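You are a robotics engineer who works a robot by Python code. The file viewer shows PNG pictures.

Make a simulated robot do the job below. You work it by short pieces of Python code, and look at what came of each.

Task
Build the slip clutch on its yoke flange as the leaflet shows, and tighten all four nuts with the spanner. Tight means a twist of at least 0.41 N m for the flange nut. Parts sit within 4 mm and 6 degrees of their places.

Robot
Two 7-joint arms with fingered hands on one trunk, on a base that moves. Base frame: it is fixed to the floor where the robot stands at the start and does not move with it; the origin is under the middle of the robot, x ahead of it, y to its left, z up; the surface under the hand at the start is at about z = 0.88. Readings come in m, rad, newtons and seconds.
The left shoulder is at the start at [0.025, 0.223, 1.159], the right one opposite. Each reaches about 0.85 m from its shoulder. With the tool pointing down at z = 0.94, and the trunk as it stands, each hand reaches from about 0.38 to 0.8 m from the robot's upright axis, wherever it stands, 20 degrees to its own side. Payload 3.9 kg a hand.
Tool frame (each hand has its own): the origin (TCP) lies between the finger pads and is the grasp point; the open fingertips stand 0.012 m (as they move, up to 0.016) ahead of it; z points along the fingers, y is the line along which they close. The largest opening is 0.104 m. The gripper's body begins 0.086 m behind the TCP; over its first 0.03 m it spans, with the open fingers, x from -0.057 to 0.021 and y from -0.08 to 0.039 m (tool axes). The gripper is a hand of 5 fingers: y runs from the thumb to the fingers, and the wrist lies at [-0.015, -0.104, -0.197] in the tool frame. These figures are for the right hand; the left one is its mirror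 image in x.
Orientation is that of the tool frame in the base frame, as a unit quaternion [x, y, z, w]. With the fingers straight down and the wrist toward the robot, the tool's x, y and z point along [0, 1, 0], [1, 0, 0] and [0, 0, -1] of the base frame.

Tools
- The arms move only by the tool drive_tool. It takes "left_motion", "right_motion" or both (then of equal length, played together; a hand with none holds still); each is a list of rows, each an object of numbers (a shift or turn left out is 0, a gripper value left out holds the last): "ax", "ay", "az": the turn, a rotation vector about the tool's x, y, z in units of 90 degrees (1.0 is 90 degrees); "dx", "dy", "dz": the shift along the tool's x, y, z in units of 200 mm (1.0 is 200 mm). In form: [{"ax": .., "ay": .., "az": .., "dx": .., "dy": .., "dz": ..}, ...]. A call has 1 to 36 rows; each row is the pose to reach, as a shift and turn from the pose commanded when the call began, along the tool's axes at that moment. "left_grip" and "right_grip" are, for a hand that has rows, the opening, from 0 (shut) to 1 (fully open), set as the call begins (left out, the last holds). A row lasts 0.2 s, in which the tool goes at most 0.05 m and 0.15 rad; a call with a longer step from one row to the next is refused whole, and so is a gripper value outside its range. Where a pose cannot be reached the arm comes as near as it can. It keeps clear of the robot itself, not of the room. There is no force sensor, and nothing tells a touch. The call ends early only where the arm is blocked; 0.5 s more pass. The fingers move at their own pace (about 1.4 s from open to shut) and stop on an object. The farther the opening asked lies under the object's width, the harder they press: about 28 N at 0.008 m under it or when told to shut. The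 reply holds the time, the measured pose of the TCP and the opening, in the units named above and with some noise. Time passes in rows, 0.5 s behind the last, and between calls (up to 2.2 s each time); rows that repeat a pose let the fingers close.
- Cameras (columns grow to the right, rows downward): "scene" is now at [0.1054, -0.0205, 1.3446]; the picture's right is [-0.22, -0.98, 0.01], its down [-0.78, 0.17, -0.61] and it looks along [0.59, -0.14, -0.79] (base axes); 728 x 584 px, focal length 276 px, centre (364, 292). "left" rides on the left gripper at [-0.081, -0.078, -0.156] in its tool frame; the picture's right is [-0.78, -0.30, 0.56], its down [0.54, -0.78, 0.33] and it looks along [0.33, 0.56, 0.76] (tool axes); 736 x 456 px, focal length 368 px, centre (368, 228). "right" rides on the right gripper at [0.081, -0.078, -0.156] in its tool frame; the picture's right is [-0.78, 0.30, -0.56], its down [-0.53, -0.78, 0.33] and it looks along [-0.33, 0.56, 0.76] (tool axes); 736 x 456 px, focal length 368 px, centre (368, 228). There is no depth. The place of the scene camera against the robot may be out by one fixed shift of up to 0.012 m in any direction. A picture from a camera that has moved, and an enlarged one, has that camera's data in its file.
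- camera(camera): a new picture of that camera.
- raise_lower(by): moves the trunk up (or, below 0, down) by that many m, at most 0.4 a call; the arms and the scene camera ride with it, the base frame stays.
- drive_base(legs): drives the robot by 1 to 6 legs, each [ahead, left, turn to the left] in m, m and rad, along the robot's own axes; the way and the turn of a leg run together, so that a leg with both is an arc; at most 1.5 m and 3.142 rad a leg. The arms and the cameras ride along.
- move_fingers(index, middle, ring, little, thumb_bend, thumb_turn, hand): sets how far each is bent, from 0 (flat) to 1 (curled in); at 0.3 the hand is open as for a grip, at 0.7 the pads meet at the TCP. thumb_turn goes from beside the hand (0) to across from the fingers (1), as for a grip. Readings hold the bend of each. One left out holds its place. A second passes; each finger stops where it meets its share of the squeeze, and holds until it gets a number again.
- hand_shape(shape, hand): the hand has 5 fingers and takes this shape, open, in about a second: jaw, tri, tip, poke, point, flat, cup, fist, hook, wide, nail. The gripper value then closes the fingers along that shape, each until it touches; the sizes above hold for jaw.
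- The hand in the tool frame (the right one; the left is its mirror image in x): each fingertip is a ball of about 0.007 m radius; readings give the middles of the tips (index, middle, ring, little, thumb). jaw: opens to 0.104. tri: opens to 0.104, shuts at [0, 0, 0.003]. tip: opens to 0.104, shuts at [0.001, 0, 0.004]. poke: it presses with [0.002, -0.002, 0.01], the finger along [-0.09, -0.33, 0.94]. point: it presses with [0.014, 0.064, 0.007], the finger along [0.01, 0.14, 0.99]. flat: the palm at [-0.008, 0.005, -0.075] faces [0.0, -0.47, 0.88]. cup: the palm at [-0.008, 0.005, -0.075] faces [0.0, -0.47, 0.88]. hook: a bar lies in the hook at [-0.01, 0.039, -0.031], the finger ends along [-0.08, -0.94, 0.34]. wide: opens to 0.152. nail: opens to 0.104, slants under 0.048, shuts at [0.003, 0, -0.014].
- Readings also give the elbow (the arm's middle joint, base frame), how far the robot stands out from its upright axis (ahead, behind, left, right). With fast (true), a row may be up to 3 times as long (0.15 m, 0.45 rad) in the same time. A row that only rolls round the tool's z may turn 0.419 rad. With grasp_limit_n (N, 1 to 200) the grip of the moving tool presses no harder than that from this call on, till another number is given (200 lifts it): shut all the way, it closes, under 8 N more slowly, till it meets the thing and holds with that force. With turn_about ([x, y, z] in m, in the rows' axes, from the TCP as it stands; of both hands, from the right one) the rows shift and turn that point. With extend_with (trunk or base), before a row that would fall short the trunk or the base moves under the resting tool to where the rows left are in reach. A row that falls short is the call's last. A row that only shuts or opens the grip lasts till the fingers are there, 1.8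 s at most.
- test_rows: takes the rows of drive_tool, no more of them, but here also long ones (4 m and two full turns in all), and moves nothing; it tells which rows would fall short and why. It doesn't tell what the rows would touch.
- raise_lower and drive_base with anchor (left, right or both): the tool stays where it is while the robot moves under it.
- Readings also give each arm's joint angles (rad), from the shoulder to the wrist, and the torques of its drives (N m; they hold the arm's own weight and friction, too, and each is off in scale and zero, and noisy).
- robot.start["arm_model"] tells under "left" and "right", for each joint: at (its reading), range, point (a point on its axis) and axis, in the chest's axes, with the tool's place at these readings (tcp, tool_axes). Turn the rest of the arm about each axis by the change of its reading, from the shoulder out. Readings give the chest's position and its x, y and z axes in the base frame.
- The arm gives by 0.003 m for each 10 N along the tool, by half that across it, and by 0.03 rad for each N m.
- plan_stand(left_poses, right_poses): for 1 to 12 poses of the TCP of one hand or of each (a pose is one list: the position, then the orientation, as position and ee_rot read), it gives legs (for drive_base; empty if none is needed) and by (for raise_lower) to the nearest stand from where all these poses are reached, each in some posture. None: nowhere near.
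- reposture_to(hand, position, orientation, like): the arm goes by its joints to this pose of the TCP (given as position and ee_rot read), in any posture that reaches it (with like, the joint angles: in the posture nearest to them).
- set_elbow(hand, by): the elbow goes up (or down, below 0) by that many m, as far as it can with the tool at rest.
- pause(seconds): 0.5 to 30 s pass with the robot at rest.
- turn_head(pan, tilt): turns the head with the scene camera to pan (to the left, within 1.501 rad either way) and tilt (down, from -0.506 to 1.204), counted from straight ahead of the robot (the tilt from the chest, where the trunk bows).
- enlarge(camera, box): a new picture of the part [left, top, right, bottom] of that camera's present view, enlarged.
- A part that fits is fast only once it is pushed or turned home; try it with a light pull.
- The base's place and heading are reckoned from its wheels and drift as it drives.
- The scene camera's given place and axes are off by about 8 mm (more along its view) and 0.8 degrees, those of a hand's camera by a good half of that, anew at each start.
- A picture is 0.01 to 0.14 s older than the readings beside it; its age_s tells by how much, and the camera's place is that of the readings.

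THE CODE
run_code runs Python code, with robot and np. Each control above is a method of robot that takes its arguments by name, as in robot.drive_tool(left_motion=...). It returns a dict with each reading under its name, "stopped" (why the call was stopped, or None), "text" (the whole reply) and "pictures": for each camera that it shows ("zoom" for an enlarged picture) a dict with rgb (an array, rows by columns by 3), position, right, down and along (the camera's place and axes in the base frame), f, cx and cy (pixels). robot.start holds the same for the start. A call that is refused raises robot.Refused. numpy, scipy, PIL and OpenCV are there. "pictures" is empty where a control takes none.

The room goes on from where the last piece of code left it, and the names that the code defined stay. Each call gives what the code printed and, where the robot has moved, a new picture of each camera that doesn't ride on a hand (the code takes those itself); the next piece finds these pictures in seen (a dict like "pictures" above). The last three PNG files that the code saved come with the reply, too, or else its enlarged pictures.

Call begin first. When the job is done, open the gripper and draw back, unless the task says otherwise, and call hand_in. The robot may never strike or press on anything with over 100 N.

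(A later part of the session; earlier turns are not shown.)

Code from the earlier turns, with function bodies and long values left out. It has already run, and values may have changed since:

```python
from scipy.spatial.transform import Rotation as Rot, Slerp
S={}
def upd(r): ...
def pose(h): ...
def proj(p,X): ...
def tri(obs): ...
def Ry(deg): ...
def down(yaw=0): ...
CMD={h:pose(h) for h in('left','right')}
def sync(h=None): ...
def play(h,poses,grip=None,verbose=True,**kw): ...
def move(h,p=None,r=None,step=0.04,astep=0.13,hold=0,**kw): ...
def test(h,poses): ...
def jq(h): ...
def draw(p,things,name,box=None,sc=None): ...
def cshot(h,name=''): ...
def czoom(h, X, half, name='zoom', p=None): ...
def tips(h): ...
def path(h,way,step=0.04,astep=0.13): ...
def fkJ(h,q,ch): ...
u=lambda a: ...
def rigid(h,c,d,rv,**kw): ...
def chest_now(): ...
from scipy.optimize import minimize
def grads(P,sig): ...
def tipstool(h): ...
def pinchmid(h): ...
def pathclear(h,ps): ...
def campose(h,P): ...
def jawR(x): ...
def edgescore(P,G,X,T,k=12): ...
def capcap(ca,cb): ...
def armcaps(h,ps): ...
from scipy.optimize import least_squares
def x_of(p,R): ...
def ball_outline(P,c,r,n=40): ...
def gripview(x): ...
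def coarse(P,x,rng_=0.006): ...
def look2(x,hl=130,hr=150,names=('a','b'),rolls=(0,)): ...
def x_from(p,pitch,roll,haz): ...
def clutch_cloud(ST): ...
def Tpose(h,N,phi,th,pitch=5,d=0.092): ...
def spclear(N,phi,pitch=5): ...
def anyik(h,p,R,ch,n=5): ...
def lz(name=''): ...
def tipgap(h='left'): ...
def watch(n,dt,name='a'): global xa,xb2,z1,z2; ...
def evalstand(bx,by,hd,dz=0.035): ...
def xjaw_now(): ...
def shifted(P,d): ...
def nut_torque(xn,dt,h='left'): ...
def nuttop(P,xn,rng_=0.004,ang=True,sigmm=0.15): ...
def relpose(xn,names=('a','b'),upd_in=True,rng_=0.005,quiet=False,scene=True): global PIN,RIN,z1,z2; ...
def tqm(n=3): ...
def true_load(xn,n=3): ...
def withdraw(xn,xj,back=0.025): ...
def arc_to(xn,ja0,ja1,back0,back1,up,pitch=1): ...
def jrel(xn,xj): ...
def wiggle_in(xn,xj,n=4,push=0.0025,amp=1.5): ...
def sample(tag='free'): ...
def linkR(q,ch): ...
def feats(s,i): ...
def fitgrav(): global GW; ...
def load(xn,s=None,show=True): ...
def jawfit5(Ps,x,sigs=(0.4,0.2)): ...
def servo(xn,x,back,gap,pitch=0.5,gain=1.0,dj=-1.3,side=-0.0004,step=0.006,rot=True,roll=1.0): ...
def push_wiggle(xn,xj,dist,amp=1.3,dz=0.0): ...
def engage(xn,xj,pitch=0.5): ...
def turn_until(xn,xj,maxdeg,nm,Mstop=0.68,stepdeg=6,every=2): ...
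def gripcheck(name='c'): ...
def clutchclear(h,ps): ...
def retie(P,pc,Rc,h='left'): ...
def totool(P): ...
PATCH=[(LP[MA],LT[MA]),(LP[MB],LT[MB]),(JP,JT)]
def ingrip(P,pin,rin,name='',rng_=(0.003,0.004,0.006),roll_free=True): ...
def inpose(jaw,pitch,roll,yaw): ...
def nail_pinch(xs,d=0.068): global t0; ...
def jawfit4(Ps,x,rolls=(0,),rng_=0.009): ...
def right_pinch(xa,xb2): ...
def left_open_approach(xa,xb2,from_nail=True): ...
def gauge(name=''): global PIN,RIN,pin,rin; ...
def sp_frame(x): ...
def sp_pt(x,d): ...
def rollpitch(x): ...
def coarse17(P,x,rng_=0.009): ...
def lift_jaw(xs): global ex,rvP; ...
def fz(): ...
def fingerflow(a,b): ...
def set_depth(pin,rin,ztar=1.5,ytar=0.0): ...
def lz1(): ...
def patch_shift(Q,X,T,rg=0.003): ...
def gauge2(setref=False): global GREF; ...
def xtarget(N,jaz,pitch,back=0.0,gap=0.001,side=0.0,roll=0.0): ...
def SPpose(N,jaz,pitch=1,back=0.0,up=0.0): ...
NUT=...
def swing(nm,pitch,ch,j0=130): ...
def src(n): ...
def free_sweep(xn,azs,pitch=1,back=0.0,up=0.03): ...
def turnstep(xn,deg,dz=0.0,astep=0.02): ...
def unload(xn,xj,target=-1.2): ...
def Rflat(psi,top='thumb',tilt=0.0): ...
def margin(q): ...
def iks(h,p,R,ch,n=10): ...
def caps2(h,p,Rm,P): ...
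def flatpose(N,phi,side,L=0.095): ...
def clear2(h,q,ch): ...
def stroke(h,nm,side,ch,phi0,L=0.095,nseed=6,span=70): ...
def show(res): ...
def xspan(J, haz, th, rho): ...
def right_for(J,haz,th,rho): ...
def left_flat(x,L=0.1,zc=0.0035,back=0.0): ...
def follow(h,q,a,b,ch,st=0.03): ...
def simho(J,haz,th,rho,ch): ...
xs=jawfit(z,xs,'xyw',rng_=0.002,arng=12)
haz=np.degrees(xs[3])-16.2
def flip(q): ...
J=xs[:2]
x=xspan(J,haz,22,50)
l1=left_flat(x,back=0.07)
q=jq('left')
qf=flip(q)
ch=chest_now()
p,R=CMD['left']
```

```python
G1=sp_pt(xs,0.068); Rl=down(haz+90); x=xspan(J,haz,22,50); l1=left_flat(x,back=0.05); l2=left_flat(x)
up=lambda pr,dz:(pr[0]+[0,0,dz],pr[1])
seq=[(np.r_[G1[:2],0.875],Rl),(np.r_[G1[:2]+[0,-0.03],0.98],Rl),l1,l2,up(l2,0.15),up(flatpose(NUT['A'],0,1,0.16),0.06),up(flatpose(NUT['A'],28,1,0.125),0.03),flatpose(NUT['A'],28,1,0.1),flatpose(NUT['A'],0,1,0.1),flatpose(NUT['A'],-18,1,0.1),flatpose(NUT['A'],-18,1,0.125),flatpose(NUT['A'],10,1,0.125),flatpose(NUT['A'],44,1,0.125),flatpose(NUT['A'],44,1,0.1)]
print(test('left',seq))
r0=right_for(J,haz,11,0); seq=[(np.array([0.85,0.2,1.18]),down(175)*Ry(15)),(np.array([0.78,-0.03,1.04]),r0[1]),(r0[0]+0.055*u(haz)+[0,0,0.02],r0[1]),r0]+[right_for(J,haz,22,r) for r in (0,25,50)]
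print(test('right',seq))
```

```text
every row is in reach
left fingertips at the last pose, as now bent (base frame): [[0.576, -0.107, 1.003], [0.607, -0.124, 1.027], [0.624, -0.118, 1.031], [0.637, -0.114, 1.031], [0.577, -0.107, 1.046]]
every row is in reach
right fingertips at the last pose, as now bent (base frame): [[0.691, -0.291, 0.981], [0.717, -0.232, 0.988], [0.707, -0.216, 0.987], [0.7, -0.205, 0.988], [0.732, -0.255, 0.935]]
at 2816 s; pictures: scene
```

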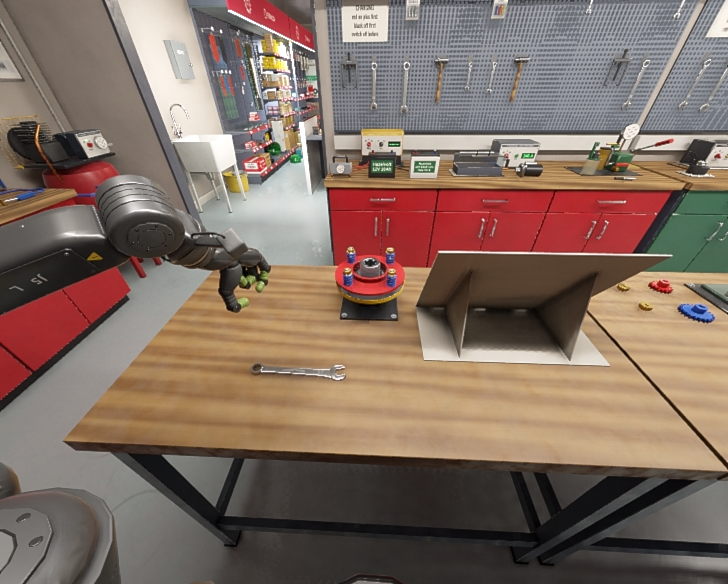

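```python
upd(robot.hand_shape(shape='tri',hand='left'))
ps=path('left',[up(l2,0.15),up(flatpose(NUT['A'],0,1,0.18),0.05)],0.04,0.12); print(len(ps)); play('left',ps,grip=0.05)
print(jq('left').round(2),S['left_elbow']); print((tipstool('left')*1000).round(1))
z=czoom('scene',pose('left')[0]+[0,-0.05,0],70,'a'); cshot('left','b');
```

```text
20
left at [ 0.6748 -0.165   1.0724] err mm [-0.7  0.8 -0.8] deg [-0.   0.2  0.1] w 0.0051 t 2821.5
[ 1.06  1.22 -0.94  1.83 -1.04  1.07 -0.89] [0.909, -0.5636, 1.1313]
[[ -8.2   8.9   4.1]
 [  8.7   9.7   4.4]
 [ 24.7  -6.5 -55.7]
 [ 37.2  -8.  -61.8]
 [  0.3  -9.4   2.9]]
at 2821 s; pictures: scene, a.png, b.png
```

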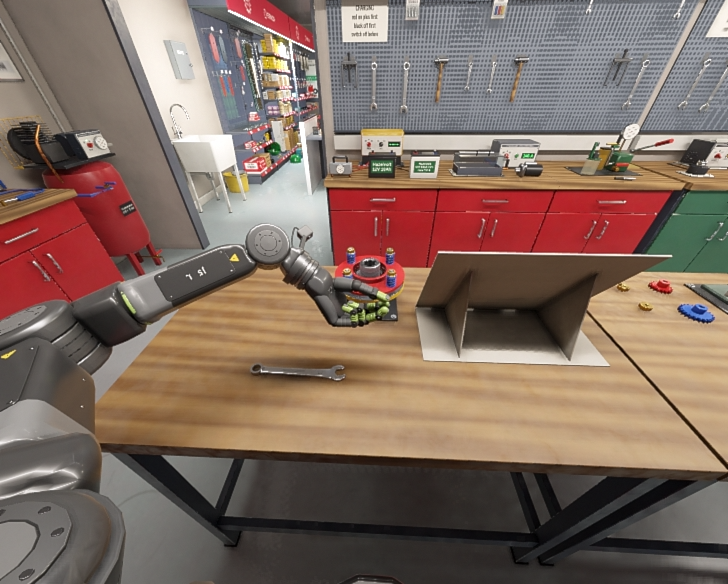

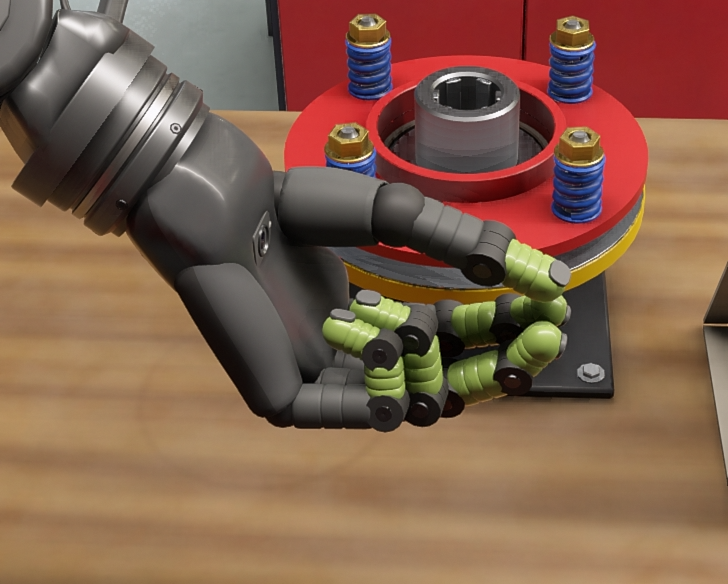

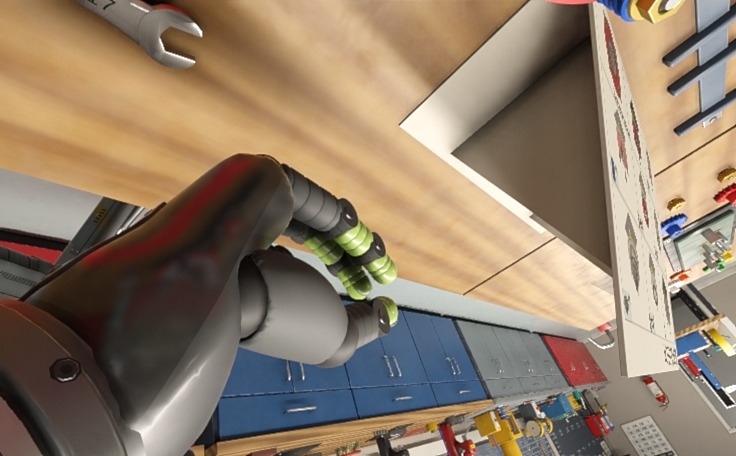

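```python
ps=path('left',[up(l2,0.15),(np.r_[G1[:2],0.97],Rl)],0.04,0.12); play('left',ps,verbose=False)
ps=path('right',[(np.array([0.85,0.2,1.18]),down(175)*Ry(15)),(np.array([0.76,-0.05,1.02]),r0[1])],0.04,0.12); print(pathclear('right',ps).min()); play('right',ps,grip=0.56)
xs=nail_pinch(xs); print(S['left_width'],jq('left').round(2)); cshot('left','a');
```

```text
0.131
right at [ 0.7592 -0.0507  1.0206] err mm [-0.8 -0.7  0.6] deg [-0.1  0.2 -0.1] w 0.0593 t 2828.8
clutch clearance 0.128
jaw [ 0.7066 -0.2517  0.8865] az 111.9 tilt [0. 0.] score 0.62
err [ 0.0001  0.002  -0.0167]
[ 0.7174 -0.3189  0.8875] [-1.1  0.1 -1.7]
[ 0.7166 -0.3179  0.8873] [-1.  -0.2  0.8]
[ 0.7165 -0.3179  0.8872] [-1.5 -0.5  1.4]
[ 0.7165 -0.3178  0.8871] [-1.5 -1.1  3.7]
left at [ 0.7169 -0.3201  0.8728] err mm [-1.2  0.3  2.4] deg [-0.   0.2 -0.2] w 0.0142 t 2841.0
0.0142 [ 0.84  1.35 -1.19  2.28 -2.59  1.27 -1.68]
at 2841 s; pictures: scene, a.png
```

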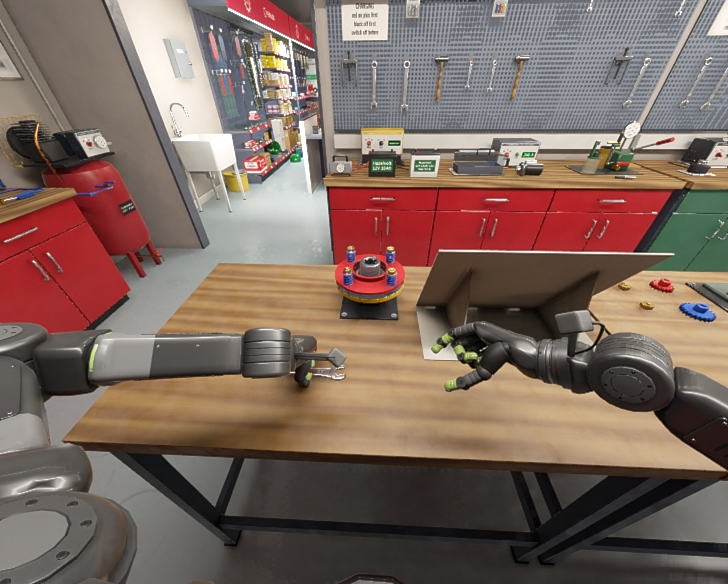

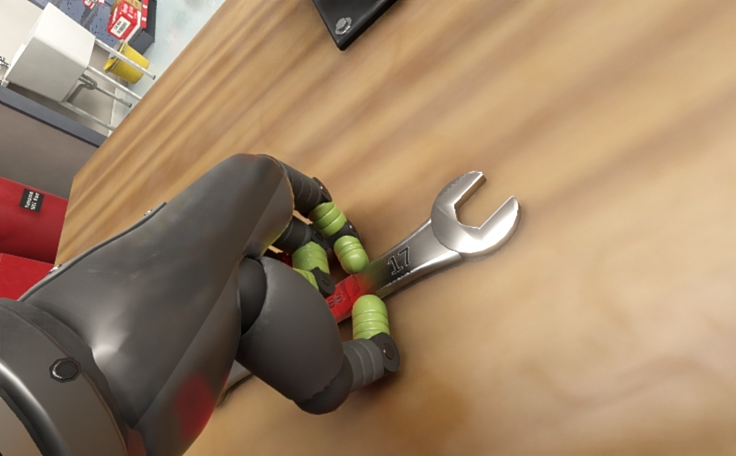

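```python
xa,xb2,z1,z2=lift_jaw(xs); print(S['left_width'])
```

```text
left at [ 0.718  -0.3199  0.8972] err mm [-1.6  1.6 -0.2] deg [ 0.3  0.4 -0. ] w 0.0107 t 2843.9
(np.float64(0.088), (5, 7))
jaw [ 0.7091 -0.2569  0.921 ] az 111.2 pitch,roll,haz [8.6, -1.1, 95.1] diff [ 0.5  0.3 -0.3] score 0.64
0.0107
at 2846 s; pictures: scene, a.png, b.png
```

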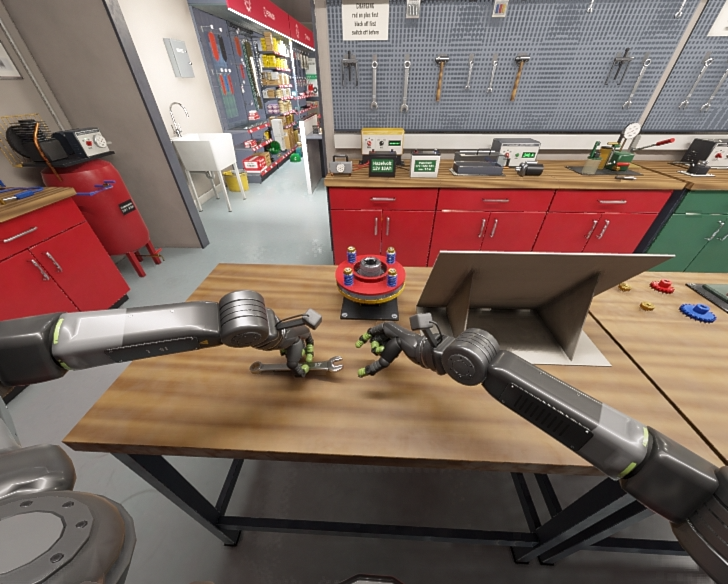

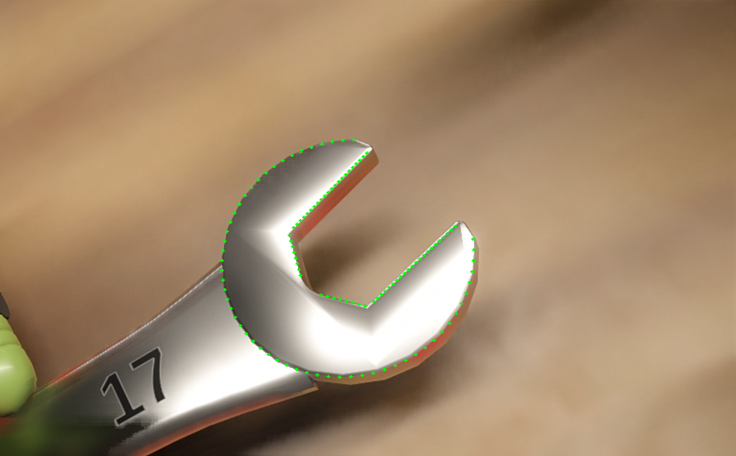

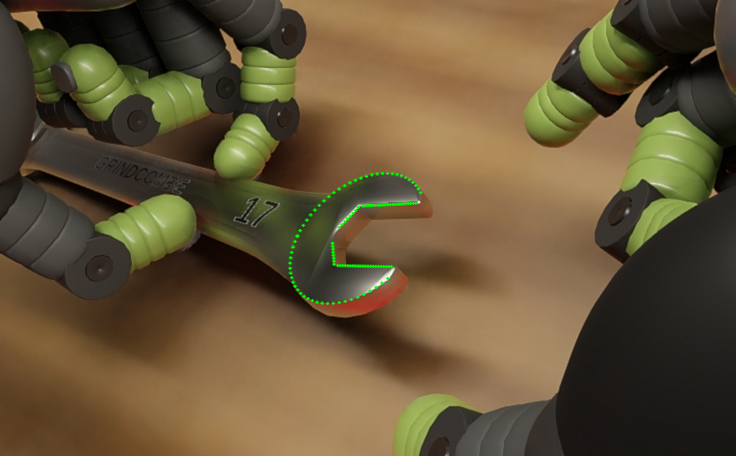

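```python
out=right_pinch(xa,xb2); print(type(out),len(out)); xa,xb2=out[0],out[1]; print(S['right_width'],(tipstool('right')*1000).round(1)[[0,4]])
xa,xb2,z1,z2=look2((xa+xb2)/2)
def tips_in_jaw(x,z,h='right'):
    pc,Rc=campose(h,z); T=pc+Rc.apply(np.array(S[h+'_fingertips'])); return (jawR(x).inv().apply(T-x[:3])*1000).round(1)
print(tips_in_jaw(xb2,z2)[[0,4]])
```

```text
(np.float64(0.045), (5, 7))
right at [ 0.7093 -0.2471  0.9209] err mm [-0.3 -0.7  0. ] deg [ 0.3 -0.1 -0.1] w 0.0593 t 2847.1
jaw [ 0.7086 -0.2572  0.9215] az 111.2 pitch,roll,haz [8.3, -1.0, 95.1] diff [-0.8  0.3  0.1] score 0.658
d [-0.001  -0.0092 -0.0034]
right at [ 0.7078 -0.2566  0.9184] err mm [-0.8 -1.   0.9] deg [ 0.1 -0.2  0.2] w 0.0448 t 2847.9
jaw [ 0.707  -0.2567  0.9206] az 111.9 pitch,roll,haz [7.8, -1.5, 95.8] diff [-2.6  0.7  0.4] score 0.645
d [ 0.      0.0008 -0.0012]
right at [ 0.71   -0.2562  0.9177] err mm [ 1.3 -1.   0.9] deg [ 0.1 -0.2  0.2] w 0.0339 t 2850.6
jaw [ 0.7082 -0.2562  0.9208] az 112.2 pitch,roll,haz [6.8, -4.6, 96.3] diff [-1.3  0.3  0.2] score 0.627
<class 'tuple'> 3
0.0339 [[ -0.6  24.1   3.3]
 [  0.1 -24.9   2.4]]
jaw [ 0.7081 -0.2562  0.9205] az 112.5 pitch,roll,haz [6.7, -4.6, 96.5] diff [-1.3  0.2  0.3] score 0.632
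[[ -1.1  23.8  -2.5]
 [ -7.9 -24.6  -5.2]]
at 2851 s; pictures: scene, a.png, b.png
```

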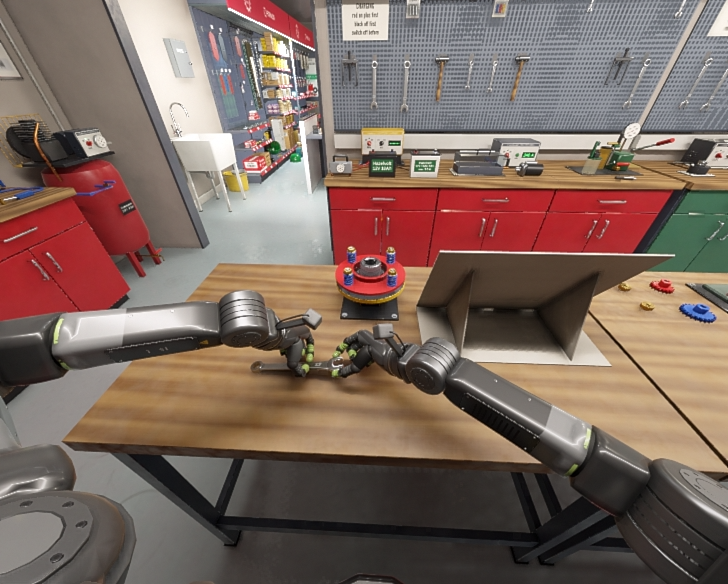

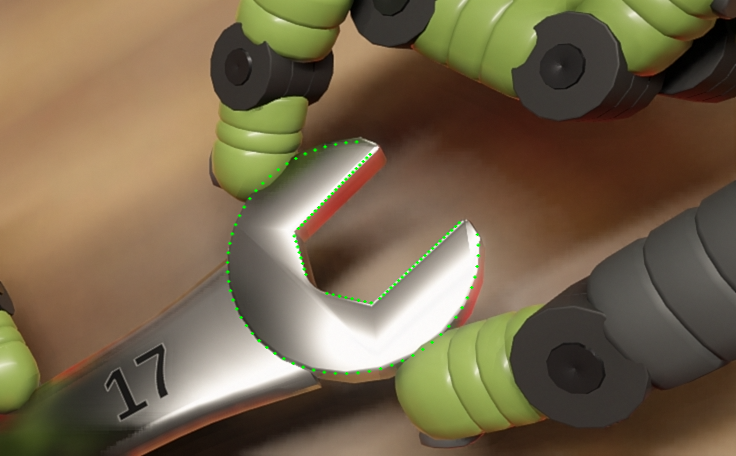

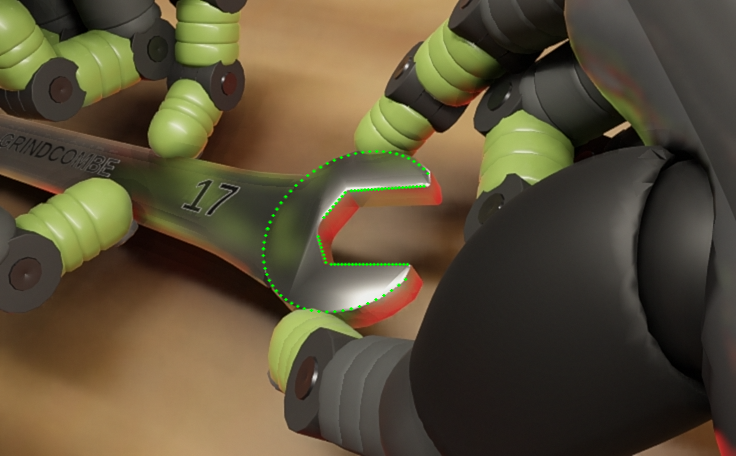

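```python
play('left',[CMD['left']],grip=0.33,verbose=False); move('left',CMD['left'][0]+[0,0,0.035],step=0.012,verbose=False)
xa,xb2,z1,z2=look2((xa+xb2)/2); print(tips_in_jaw(xb2,z2)[[0,4]],S['right_width'])
xm=(xa+xb2)/2; hz=rollpitch(xm)[2]; xg=xspan(xs[:2],hz,21,50); lw=left_flat(xg,back=0.06); lw=(lw[0]+[0,0,0.01],lw[1])
ps=path('left',[(CMD['left'][0]+[0,-0.02,0.05],CMD['left'][1]),lw],0.03,0.13); print(len(ps),clutchclear('left',ps).min(),capcap(armcaps('left',ps)[0],armcaps('right',[right_for(xs[:2],hz,21,50)])[0]))
play('left',ps[:2],verbose=False); upd(robot.hand_shape(shape='tri',hand='left')); play('left',ps[2:],grip=0.28); print(jq('left').round(2),S['right_width'])
```

```text
jaw [ 0.7083 -0.2543  0.9225] az 110.6 pitch,roll,haz [8.1, -4.6, 94.7] diff [-0.2 -0.2  0.1] score 0.648
[[ -3.3  25.2  -3.8]
 [ -8.5 -23.4  -6.9]] 0.0342
7 0.114 (np.float64(0.073), (7, 7))
left at [ 0.679  -0.3788  0.9736] err mm [-1.6  0.7 -0.3] deg [0.1 0.  0. ] w 0.0325 t 2857.0
[ 1.07  1.29 -0.93  1.5  -1.38  1.54 -2.63] 0.0342
at 2857 s; pictures: scene, a.png, b.png
```

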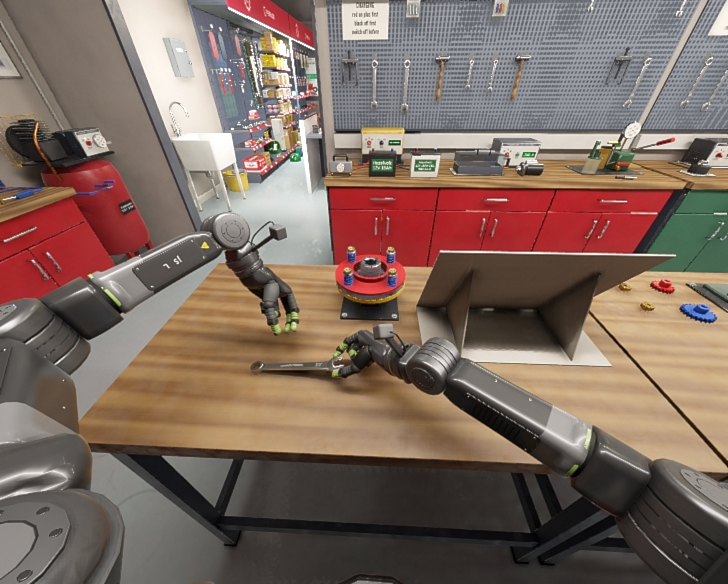

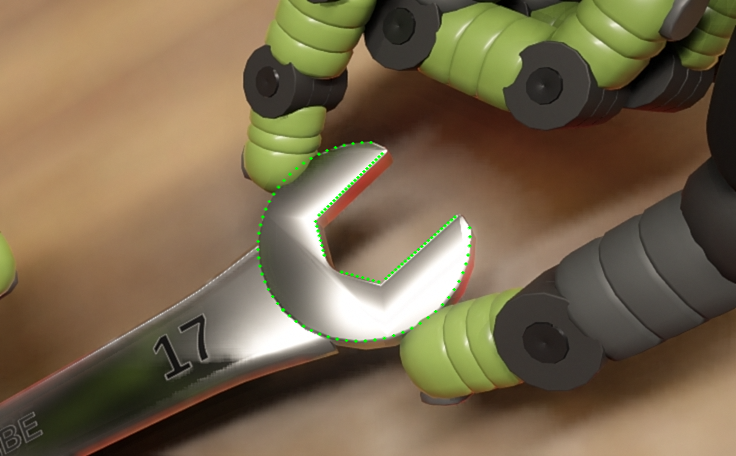

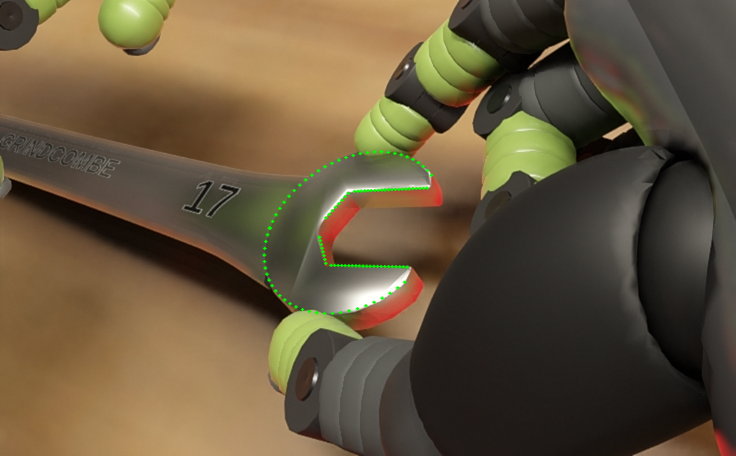

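```python
exh=u(hz); PIV=np.r_[sp_pt(xm,0.197)[:2],0.882]; rv1=np.radians(11)*np.cross(exh,[0,0,1.0])
pr0,Rr0=pose('right'); JIN=(Rr0.inv().apply(xm[:3]-pr0),Rr0.inv()*jawR(xm))
def xright(): 
    p,R=pose('right'); return x_of(p+R.apply(JIN[0]),R*JIN[1])
rigid('right',PIV,np.zeros(3),rv1,step=0.007,astep=0.04,verbose=False)
x1=xright(); cH=pinchmid('right'); ax=cH-(PIV+[0,0,0.004]); ax/=np.linalg.norm(ax)
p,R=CMD['right']; c=cH+(p-pose('right')[0]); ps=[]
for t in np.linspace(0,1,13)[1:]:
    Rr=Rot.from_rotvec(np.radians(54)*t*ax); ps.append((Rr.apply(p-c)+c,Rr*R))
cs,q_,_=armcaps('right',ps); print(clear2('right',q_,chest_now())[:3]); print(test('right',ps)[:200])
play('right',ps[:6]); print(S['right_width']); cshot('right','a'); 
```

```text
(np.float64(0.10799388113373337), np.float64(0.16739460810812593), np.float64(0.05091163539636734))
every row is in reach
right fingertips at the last pose, as now bent (base frame): [[0.697, -0.28, 0.968], [0.719, -0.219, 0.989], [0.709, -0.205, 0.986], [0.701, -0.194, 0.986], [0.724, -0.257, 0.934
right at [ 0.7105 -0.2665  0.9531] err mm [ 0.5 -1.1 -0.1] deg [-0.1 -0.   0.3] w 0.0335 t 2860.3
0.0335
at 2860 s; pictures: scene, a.png
```

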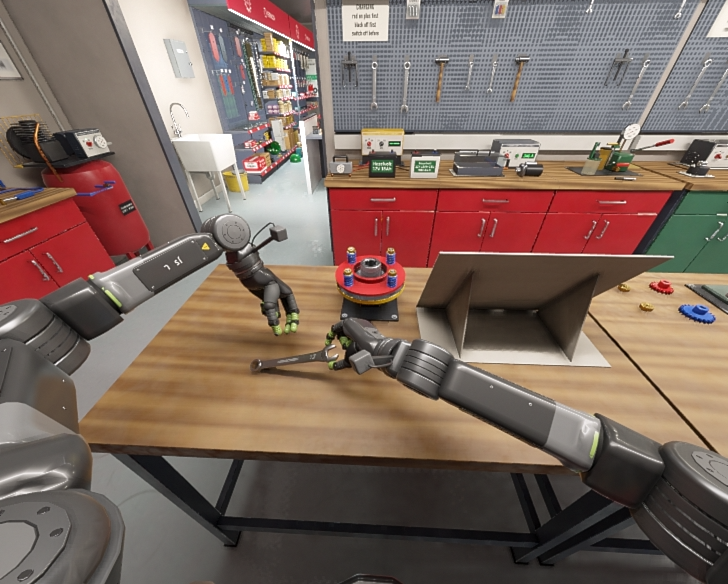

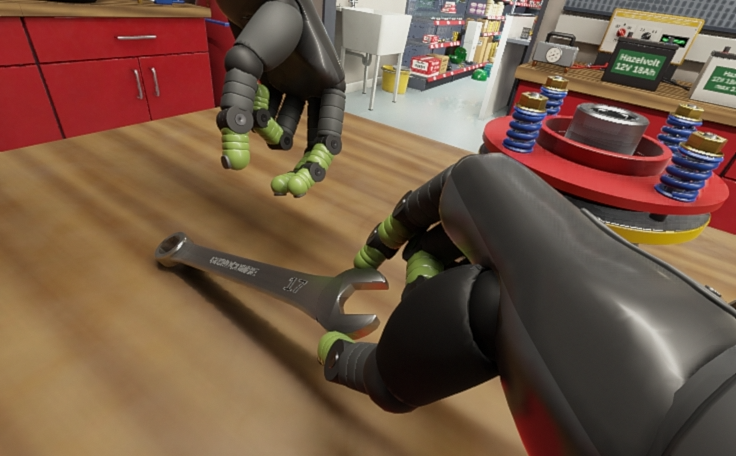

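```python
play('right',ps[6:]); print(S['right_width']); x1=xright(); print(x1[:3],rollpitch(x1))
print([(X.mean(0).round(4),len(X)) for X,T in PATCH])
def allpts(x): return np.vstack([x[:3]+jawR(x).apply(X) for X,T in PATCH])
zl=czoom('left',sp_pt(x1,0.05),170,''); zr=czoom('right',sp_pt(x1,0.06),170,'')
draw(zl,[allpts(x1)],'a',sc=1.3); draw(zr,[allpts(x1)],'b',sc=1.3);
```

```text
right at [ 0.7112 -0.2666  0.955 ] err mm [ 0.6 -1.2  1.8] deg [-0.1  0.3  0.2] w 0.0335 t 2861.9
0.0335
[ 0.7156 -0.2649  0.9579] (np.float64(18.4), np.float64(46.0), np.float64(96.1))
[(array([-0.0872,  0.0213,  0.    ]), 176), (array([-0.0432,  0.0087,  0.    ]), 84), (array([-0.0053,  0.    ,  0.    ]), 118)]
at 2862 s; pictures: scene, a.png, b.png
```

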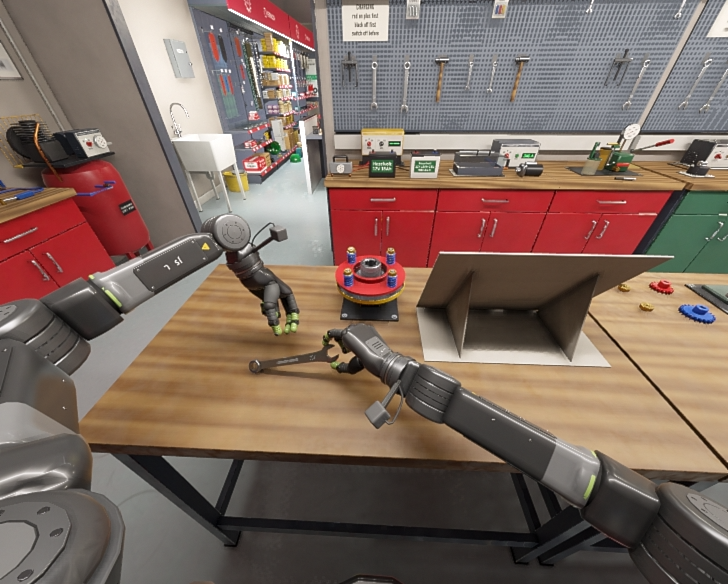

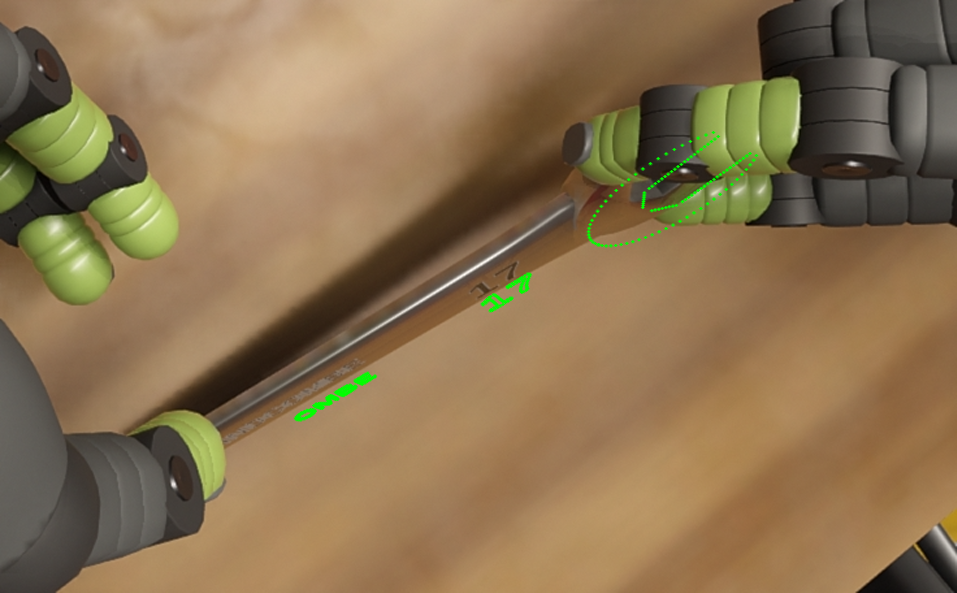

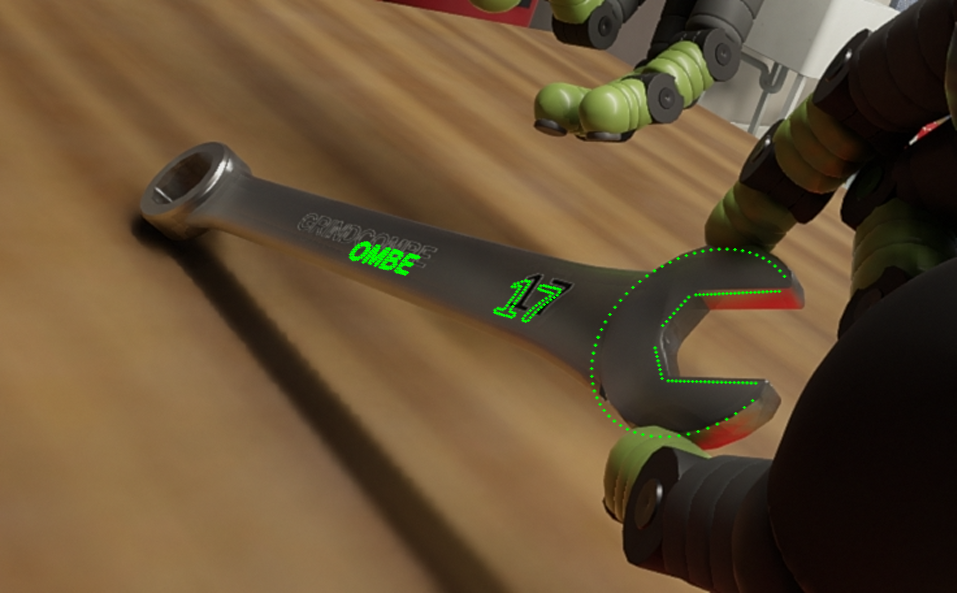

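```python
def patch_obs(P,x,k,rg):
    X,T=PATCH[k]; Xw=x[:3]+jawR(x).apply(X); Tw=jawR(x).apply(T); c=Xw.mean(0); r_,d_=np.array(P['right']),np.array(P['down'])
    pxmm=np.linalg.norm(proj(P,c+0.001*r_)-proj(P,c)); G=grads(P,max(0.8,(0.17 if k<2 else 0.35)*pxmm)); st=0.00025 if k<2 else 0.0005; g=np.arange(-rg,rg+1e-9,st)
    s,i,j=max((edgescore(P,G,Xw+i*r_+j*d_,Tw),i,j) for i in g for j in g); return X.mean(0),proj(P,c+i*r_+j*d_),s,pxmm
def spfit(Ps,x,use,rg=0.006,prior=(0.004,0.06),verbose=True,refine=True):
    obs=[(P,)+patch_obs(P,x,k,rg) for P,ks in zip(Ps,use) for k in ks]; R0x=jawR(x); c0=np.array([-0.045,0.009,0])
    def pz(v):
        R=Rot.from_rotvec(v[3:6])*R0x; return x[:3]+R0x.apply(c0)+v[:3]-R.apply(c0),R
    def res(v):
        p,R=pz(v); return np.r_[np.concatenate([(proj(P,p+R.apply(c))-uv)/px/0.4 for P,c,uv,s,px in obs]),v[:3]/prior[0],v[3:]/prior[1]]
    r=least_squares(res,np.zeros(6),x_scale=[1e-3]*3+[0.02]*3,loss='soft_l1'); v=r.x
    if verbose: print('  patch scores',[round(float(o[3]),2) for o in obs],'res mm',(res(v)[:-6]*0.4).round(1))
    if refine:
        Gs=[grads(P,max(0.8,0.2*np.linalg.norm(proj(P,x[:3]+0.001*np.array(P['right']))-proj(P,x[:3])))) for P in Ps]; sc=np.array([2e-4]*3+[0.01]*3)
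        def f(w):
            p,R=pz(v+w*sc); return -np.mean([edgescore(P,G,p+R.apply(PATCH[k][0]),R.apply(PATCH[k][1])) for P,G,ks in zip(Ps,Gs,use) for k in ks])
        s=minimize(f,np.zeros(6),method='Nelder-Mead',options=dict(initial_simplex=np.vstack([np.zeros(6),np.eye(6)]),xatol=0.03,fatol=1e-5)); v=v+s.x*sc
        if verbose: print('  refined',round(-s.fun,3))
    y=x_of(*pz(v))
    if verbose: print('  jaw',y[:3].round(4),'pitch,roll,haz',[float(a) for a in rollpitch(y)],'grip pt',sp_pt(y,0.1).round(4))
    return y
x2=spfit([zl,zr],x1,[(1,),(0,1,2)])
x2=spfit([zl,zr],x2,[(0,1),(0,1,2)],rg=0.002)
draw(zl,[allpts(x2)],'a',sc=1.3); draw(zr,[allpts(x2)],'b',sc=1.3);
```

```text
patch scores [0.48, 0.26, 0.56, 0.51] res mm [-0.1  2.4  0.1  0.1  0.2  0.   0.1  0.1]
  refined 0.407
  jaw [ 0.7086 -0.2693  0.9557] pitch,roll,haz [17.0, 52.0, 96.8] grip pt [ 0.7196 -0.3626  0.9211]
  patch scores [0.49, 0.57, 0.26, 0.54, 0.47] res mm [-0.   1.7 -0.1  0.5  1.4  0.5  0.2 -0.1  0.   0.1]
  refined 0.444
  jaw [ 0.7089 -0.2701  0.9551] pitch,roll,haz [17.1, 53.2, 95.2] grip pt [ 0.7172 -0.3637  0.9204]
at 2862 s; pictures: a.png, b.png
```

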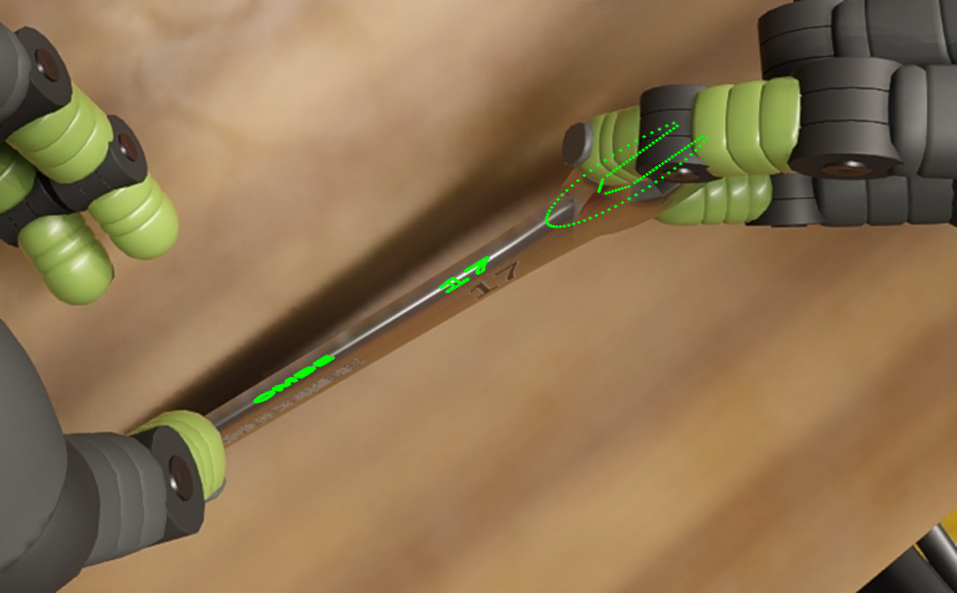

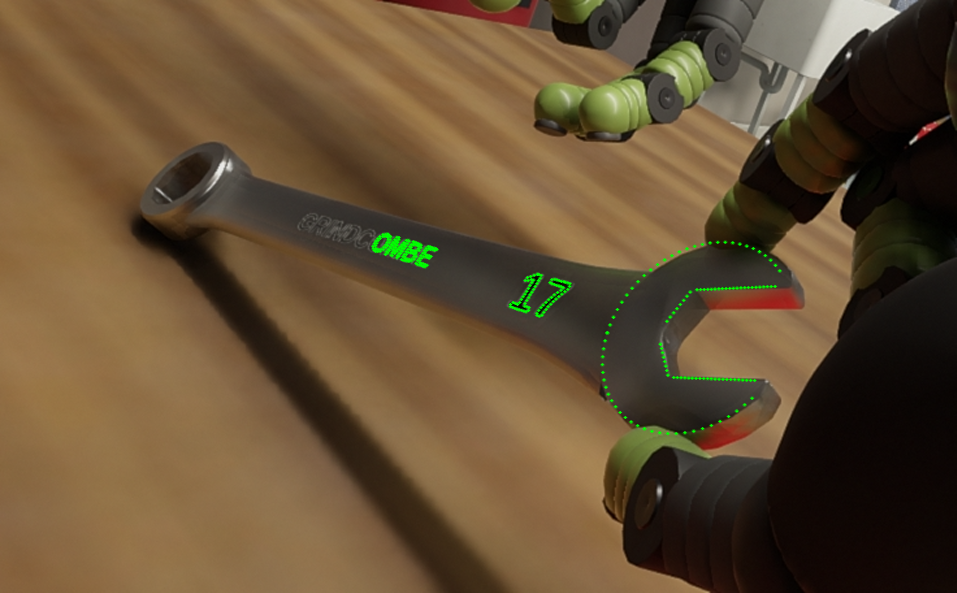

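```python
c7=x2[:3]+jawR(x2).apply(PATCH[1][0].mean(0)); cl=x2[:3]+jawR(x2).apply(PATCH[0][0].mean(0))
X7,e=tri([(zl,497/1.3,280/1.3),(zr,*proj(zr,c7))]); print(X7,e)
XL,e=tri([(zl,333/1.3,378/1.3),(zr,*proj(zr,cl))]); print(XL,e,np.linalg.norm(X7-XL))
a=(X7-XL)/np.linalg.norm(X7-XL); print(np.degrees(np.arcsin(a[2])),np.degrees(np.arctan2(a[1],a[0])))
x3=x1.copy(); x3[:3]+=X7-(x1[:3]+jawR(x1).apply(PATCH[1][0].mean(0)))
x3=spfit([zl,zr],x3,[(0,1),(0,1,2)],rg=0.0015)
draw(zl,[allpts(x3)],'a',sc=1.3); draw(zr,[allpts(x3)],'b',sc=1.3);
```

```text
[ 0.7185 -0.3062  0.9419] [array([-0.2,  0.9]), array([0.9, 0.4])]
[ 0.7228 -0.3472  0.9291] [array([-0.2,  2.3]), array([2.2, 1.2])] 0.04309738032577626
17.259375169366663 95.9923170629461
  patch scores [0.37, 0.47, 0.26, 0.56, 0.49] res mm [ 0.3 -1.  -0.2  0.2 -0.2 -0.1  0.1 -0.2  0.   0.1]
  refined 0.409
  jaw [ 0.7114 -0.2661  0.9578] pitch,roll,haz [17.4, 47.7, 96.7] grip pt [ 0.7226 -0.3592  0.9226]
at 2862 s; pictures: a.png, b.png
```

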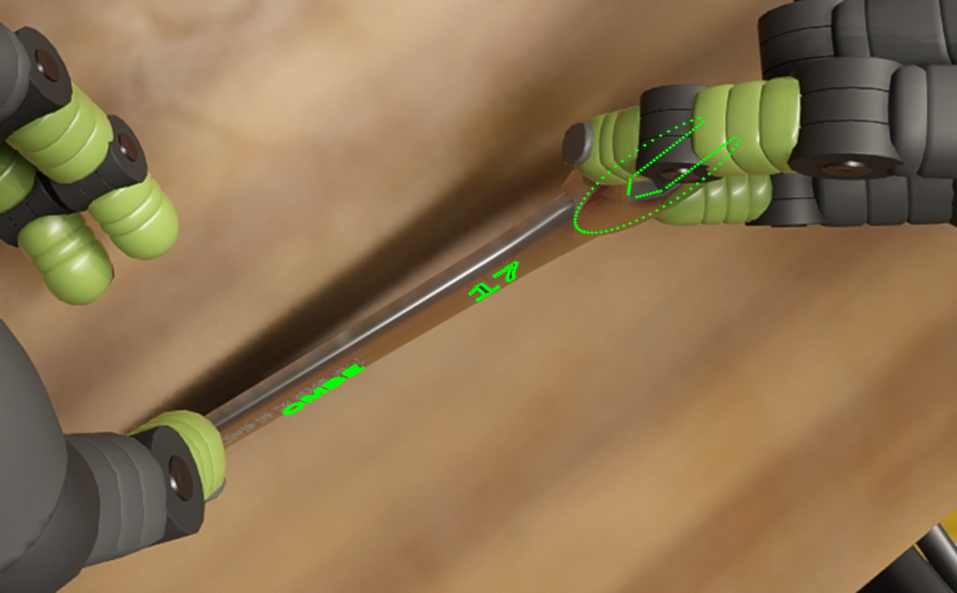

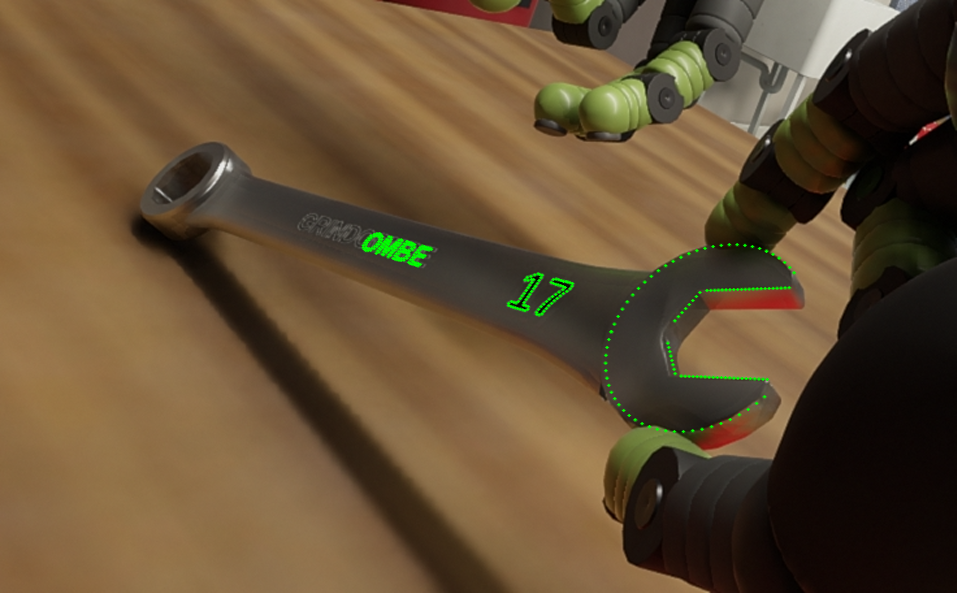

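```python
LG=0.100
def left_flat2(x,L=LG,zc=0.0035,back=0.0):
    a,b,n=sp_frame(x); return sp_pt(x,L)+(zc+back)*b,Rot.from_matrix(np.array([-a,-n,-b]).T)
l1=left_flat2(x3,back=0.03); l2=left_flat2(x3)
cs,q_,_=armcaps('left',path('left',[l1,l2])); print(np.round(clear2('left',q_,chest_now())[:3],3))
Tw=l2[0]+l2[1].apply(np.array(S['left_fingertips'])); print(Tw[:,2].round(3))
play('left',path('left',[l1,l2],0.012,0.08))
zl=czoom('left',sp_pt(x3,0.06),170,''); zr=czoom('right',sp_pt(x3,0.10),70,''); zs=czoom('scene',sp_pt(x3,0.09),35,'c')
ln=np.array([sp_pt(x3,d)+0.0025*sp_frame(x3)[2] for d in np.arange(0.03,0.17,0.01)])
draw(zl,[allpts(x3),tips('left')[[0,1,4]]],'a',sc=1.3); draw(zr,[ln,tips('left')[[0,1,4]]],'b',sc=1.3);
```

```text
[0.141 0.245 0.014]
[0.911 0.906 0.963 0.966 0.937]
left at [ 0.7207 -0.3588  0.9249] err mm [ 0.2  1.5 -0.3] deg [ 0.   0.1 -0.2] w 0.0285 t 2863.4
at 2863 s; pictures: scene, c.png, a.png, b.png
```

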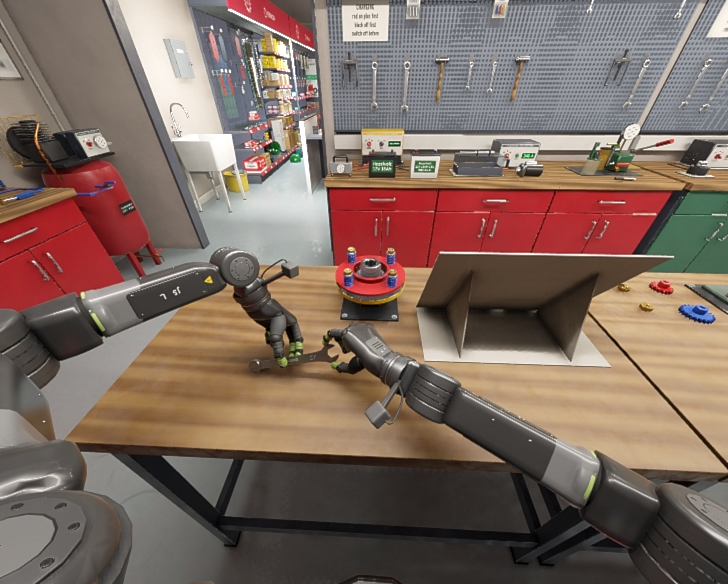

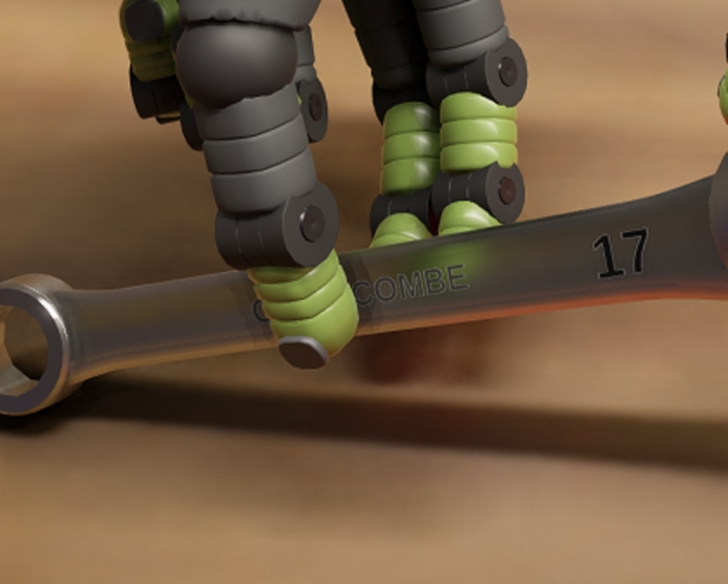

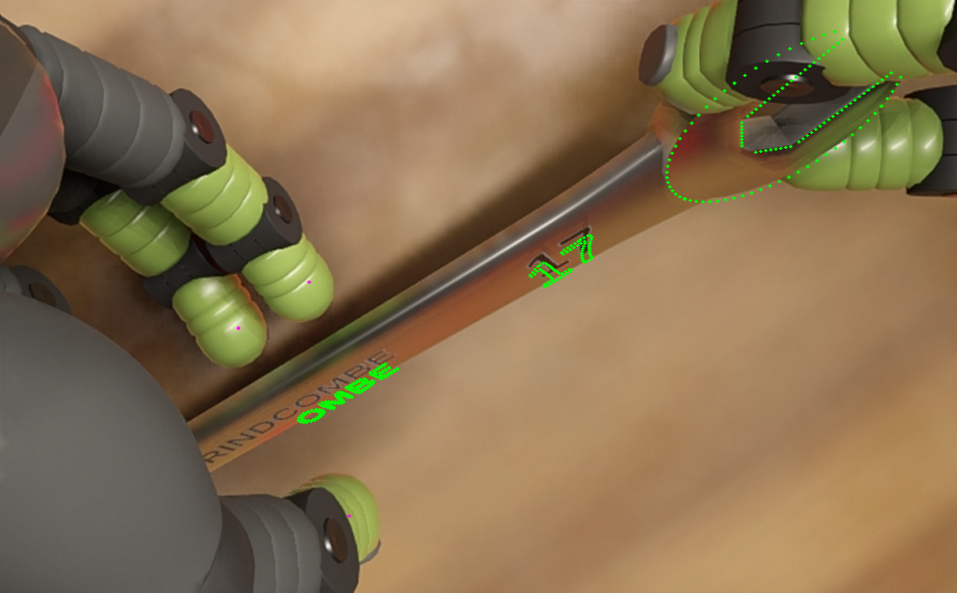

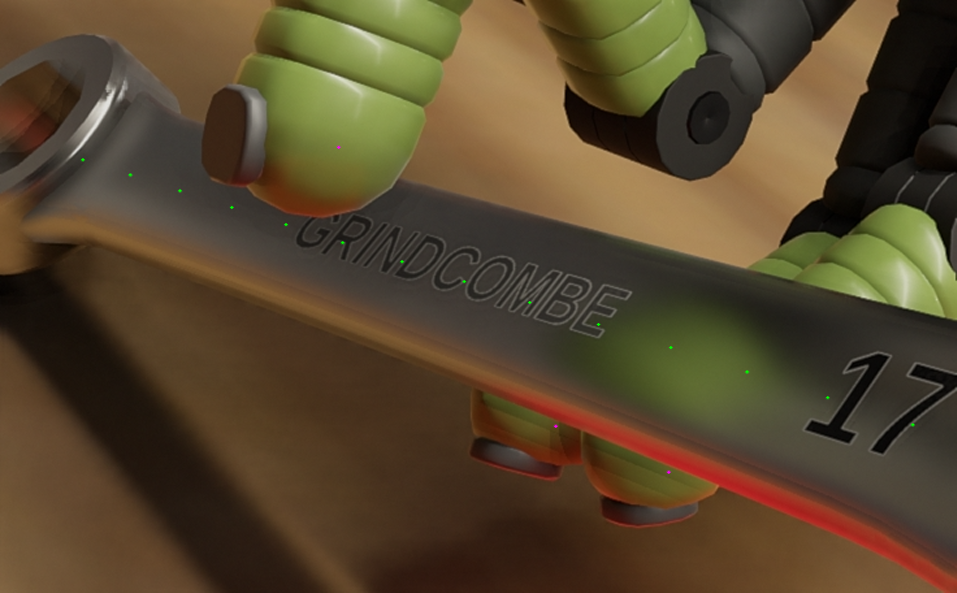

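```python
pc,Rc=campose('left',zl)
for nm,ul,ur in [('O',(298,404),(490,285)),('E',(381,356),(607,312)),('D',(256,431),(416,258)),('7',(582,242),(925,412))]:
    X,e=tri([(zl,ul[0]/1.3,ul[1]/1.3),(zr,ur[0]/1.3,ur[1]/1.3)]); print(nm,(Rc.inv().apply(X-pc)*1000).round(1),np.round(e,1).ravel())
X,e=tri([(zl,349/1.3,516/1.3),(zr,340/1.3,136/1.3)]); print('thumb',(Rc.inv().apply(X-pc)*1000).round(1),(np.array(S['left_fingertips'])[4]*1000).round(1))
```

```text
O [-1.4 -0.5  2.3] [-0.1  0.4  0.7  0.4]
E [-20.2  -1.5   1.9] [-0.4  2.5  4.6  2.4]
D [ 9.2 -1.1  2.4] [-0.3  2.2  3.9  2.3]
7 [-61.   -2.2   2. ] [-0.2  0.6  1.2  0.4]
thumb [ -3.1 -23.7   3. ] [ -0.8 -23.2   2.8]
at 2863 s; pictures: none, as the robot has not moved
```

```python
p,R=CMD['left']; move('left',p+R.apply([0,0.001,0]),verbose=False)
play('left',[CMD['left']],grip=0.0,grasp_limit_n=14); play('left',[CMD['left']]*3,verbose=False)
print((tipstool('left')*1000).round(1)[[0,1,4]],S['left_width'],S['right_width'])
zl=czoom('left',sp_pt(x3,0.06),170,'a'); zr=czoom('right',sp_pt(x3,0.10),70,'b'); zs=czoom('scene',sp_pt(x3,0.09),35,'c')
```

```text
left at [ 0.7193 -0.3603  0.9238] err mm [-0.4 -0.1 -0.8] deg [ 0.  -0.1 -0.2] w 0.0011 t 2865.3
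[[-8.5  6.7  3.4]
 [ 8.3  7.   3.7]
 [-0.8 -7.7  2.8]] 0.0014 0.0323
at 2866 s; pictures: scene, a.png, b.png, c.png
```

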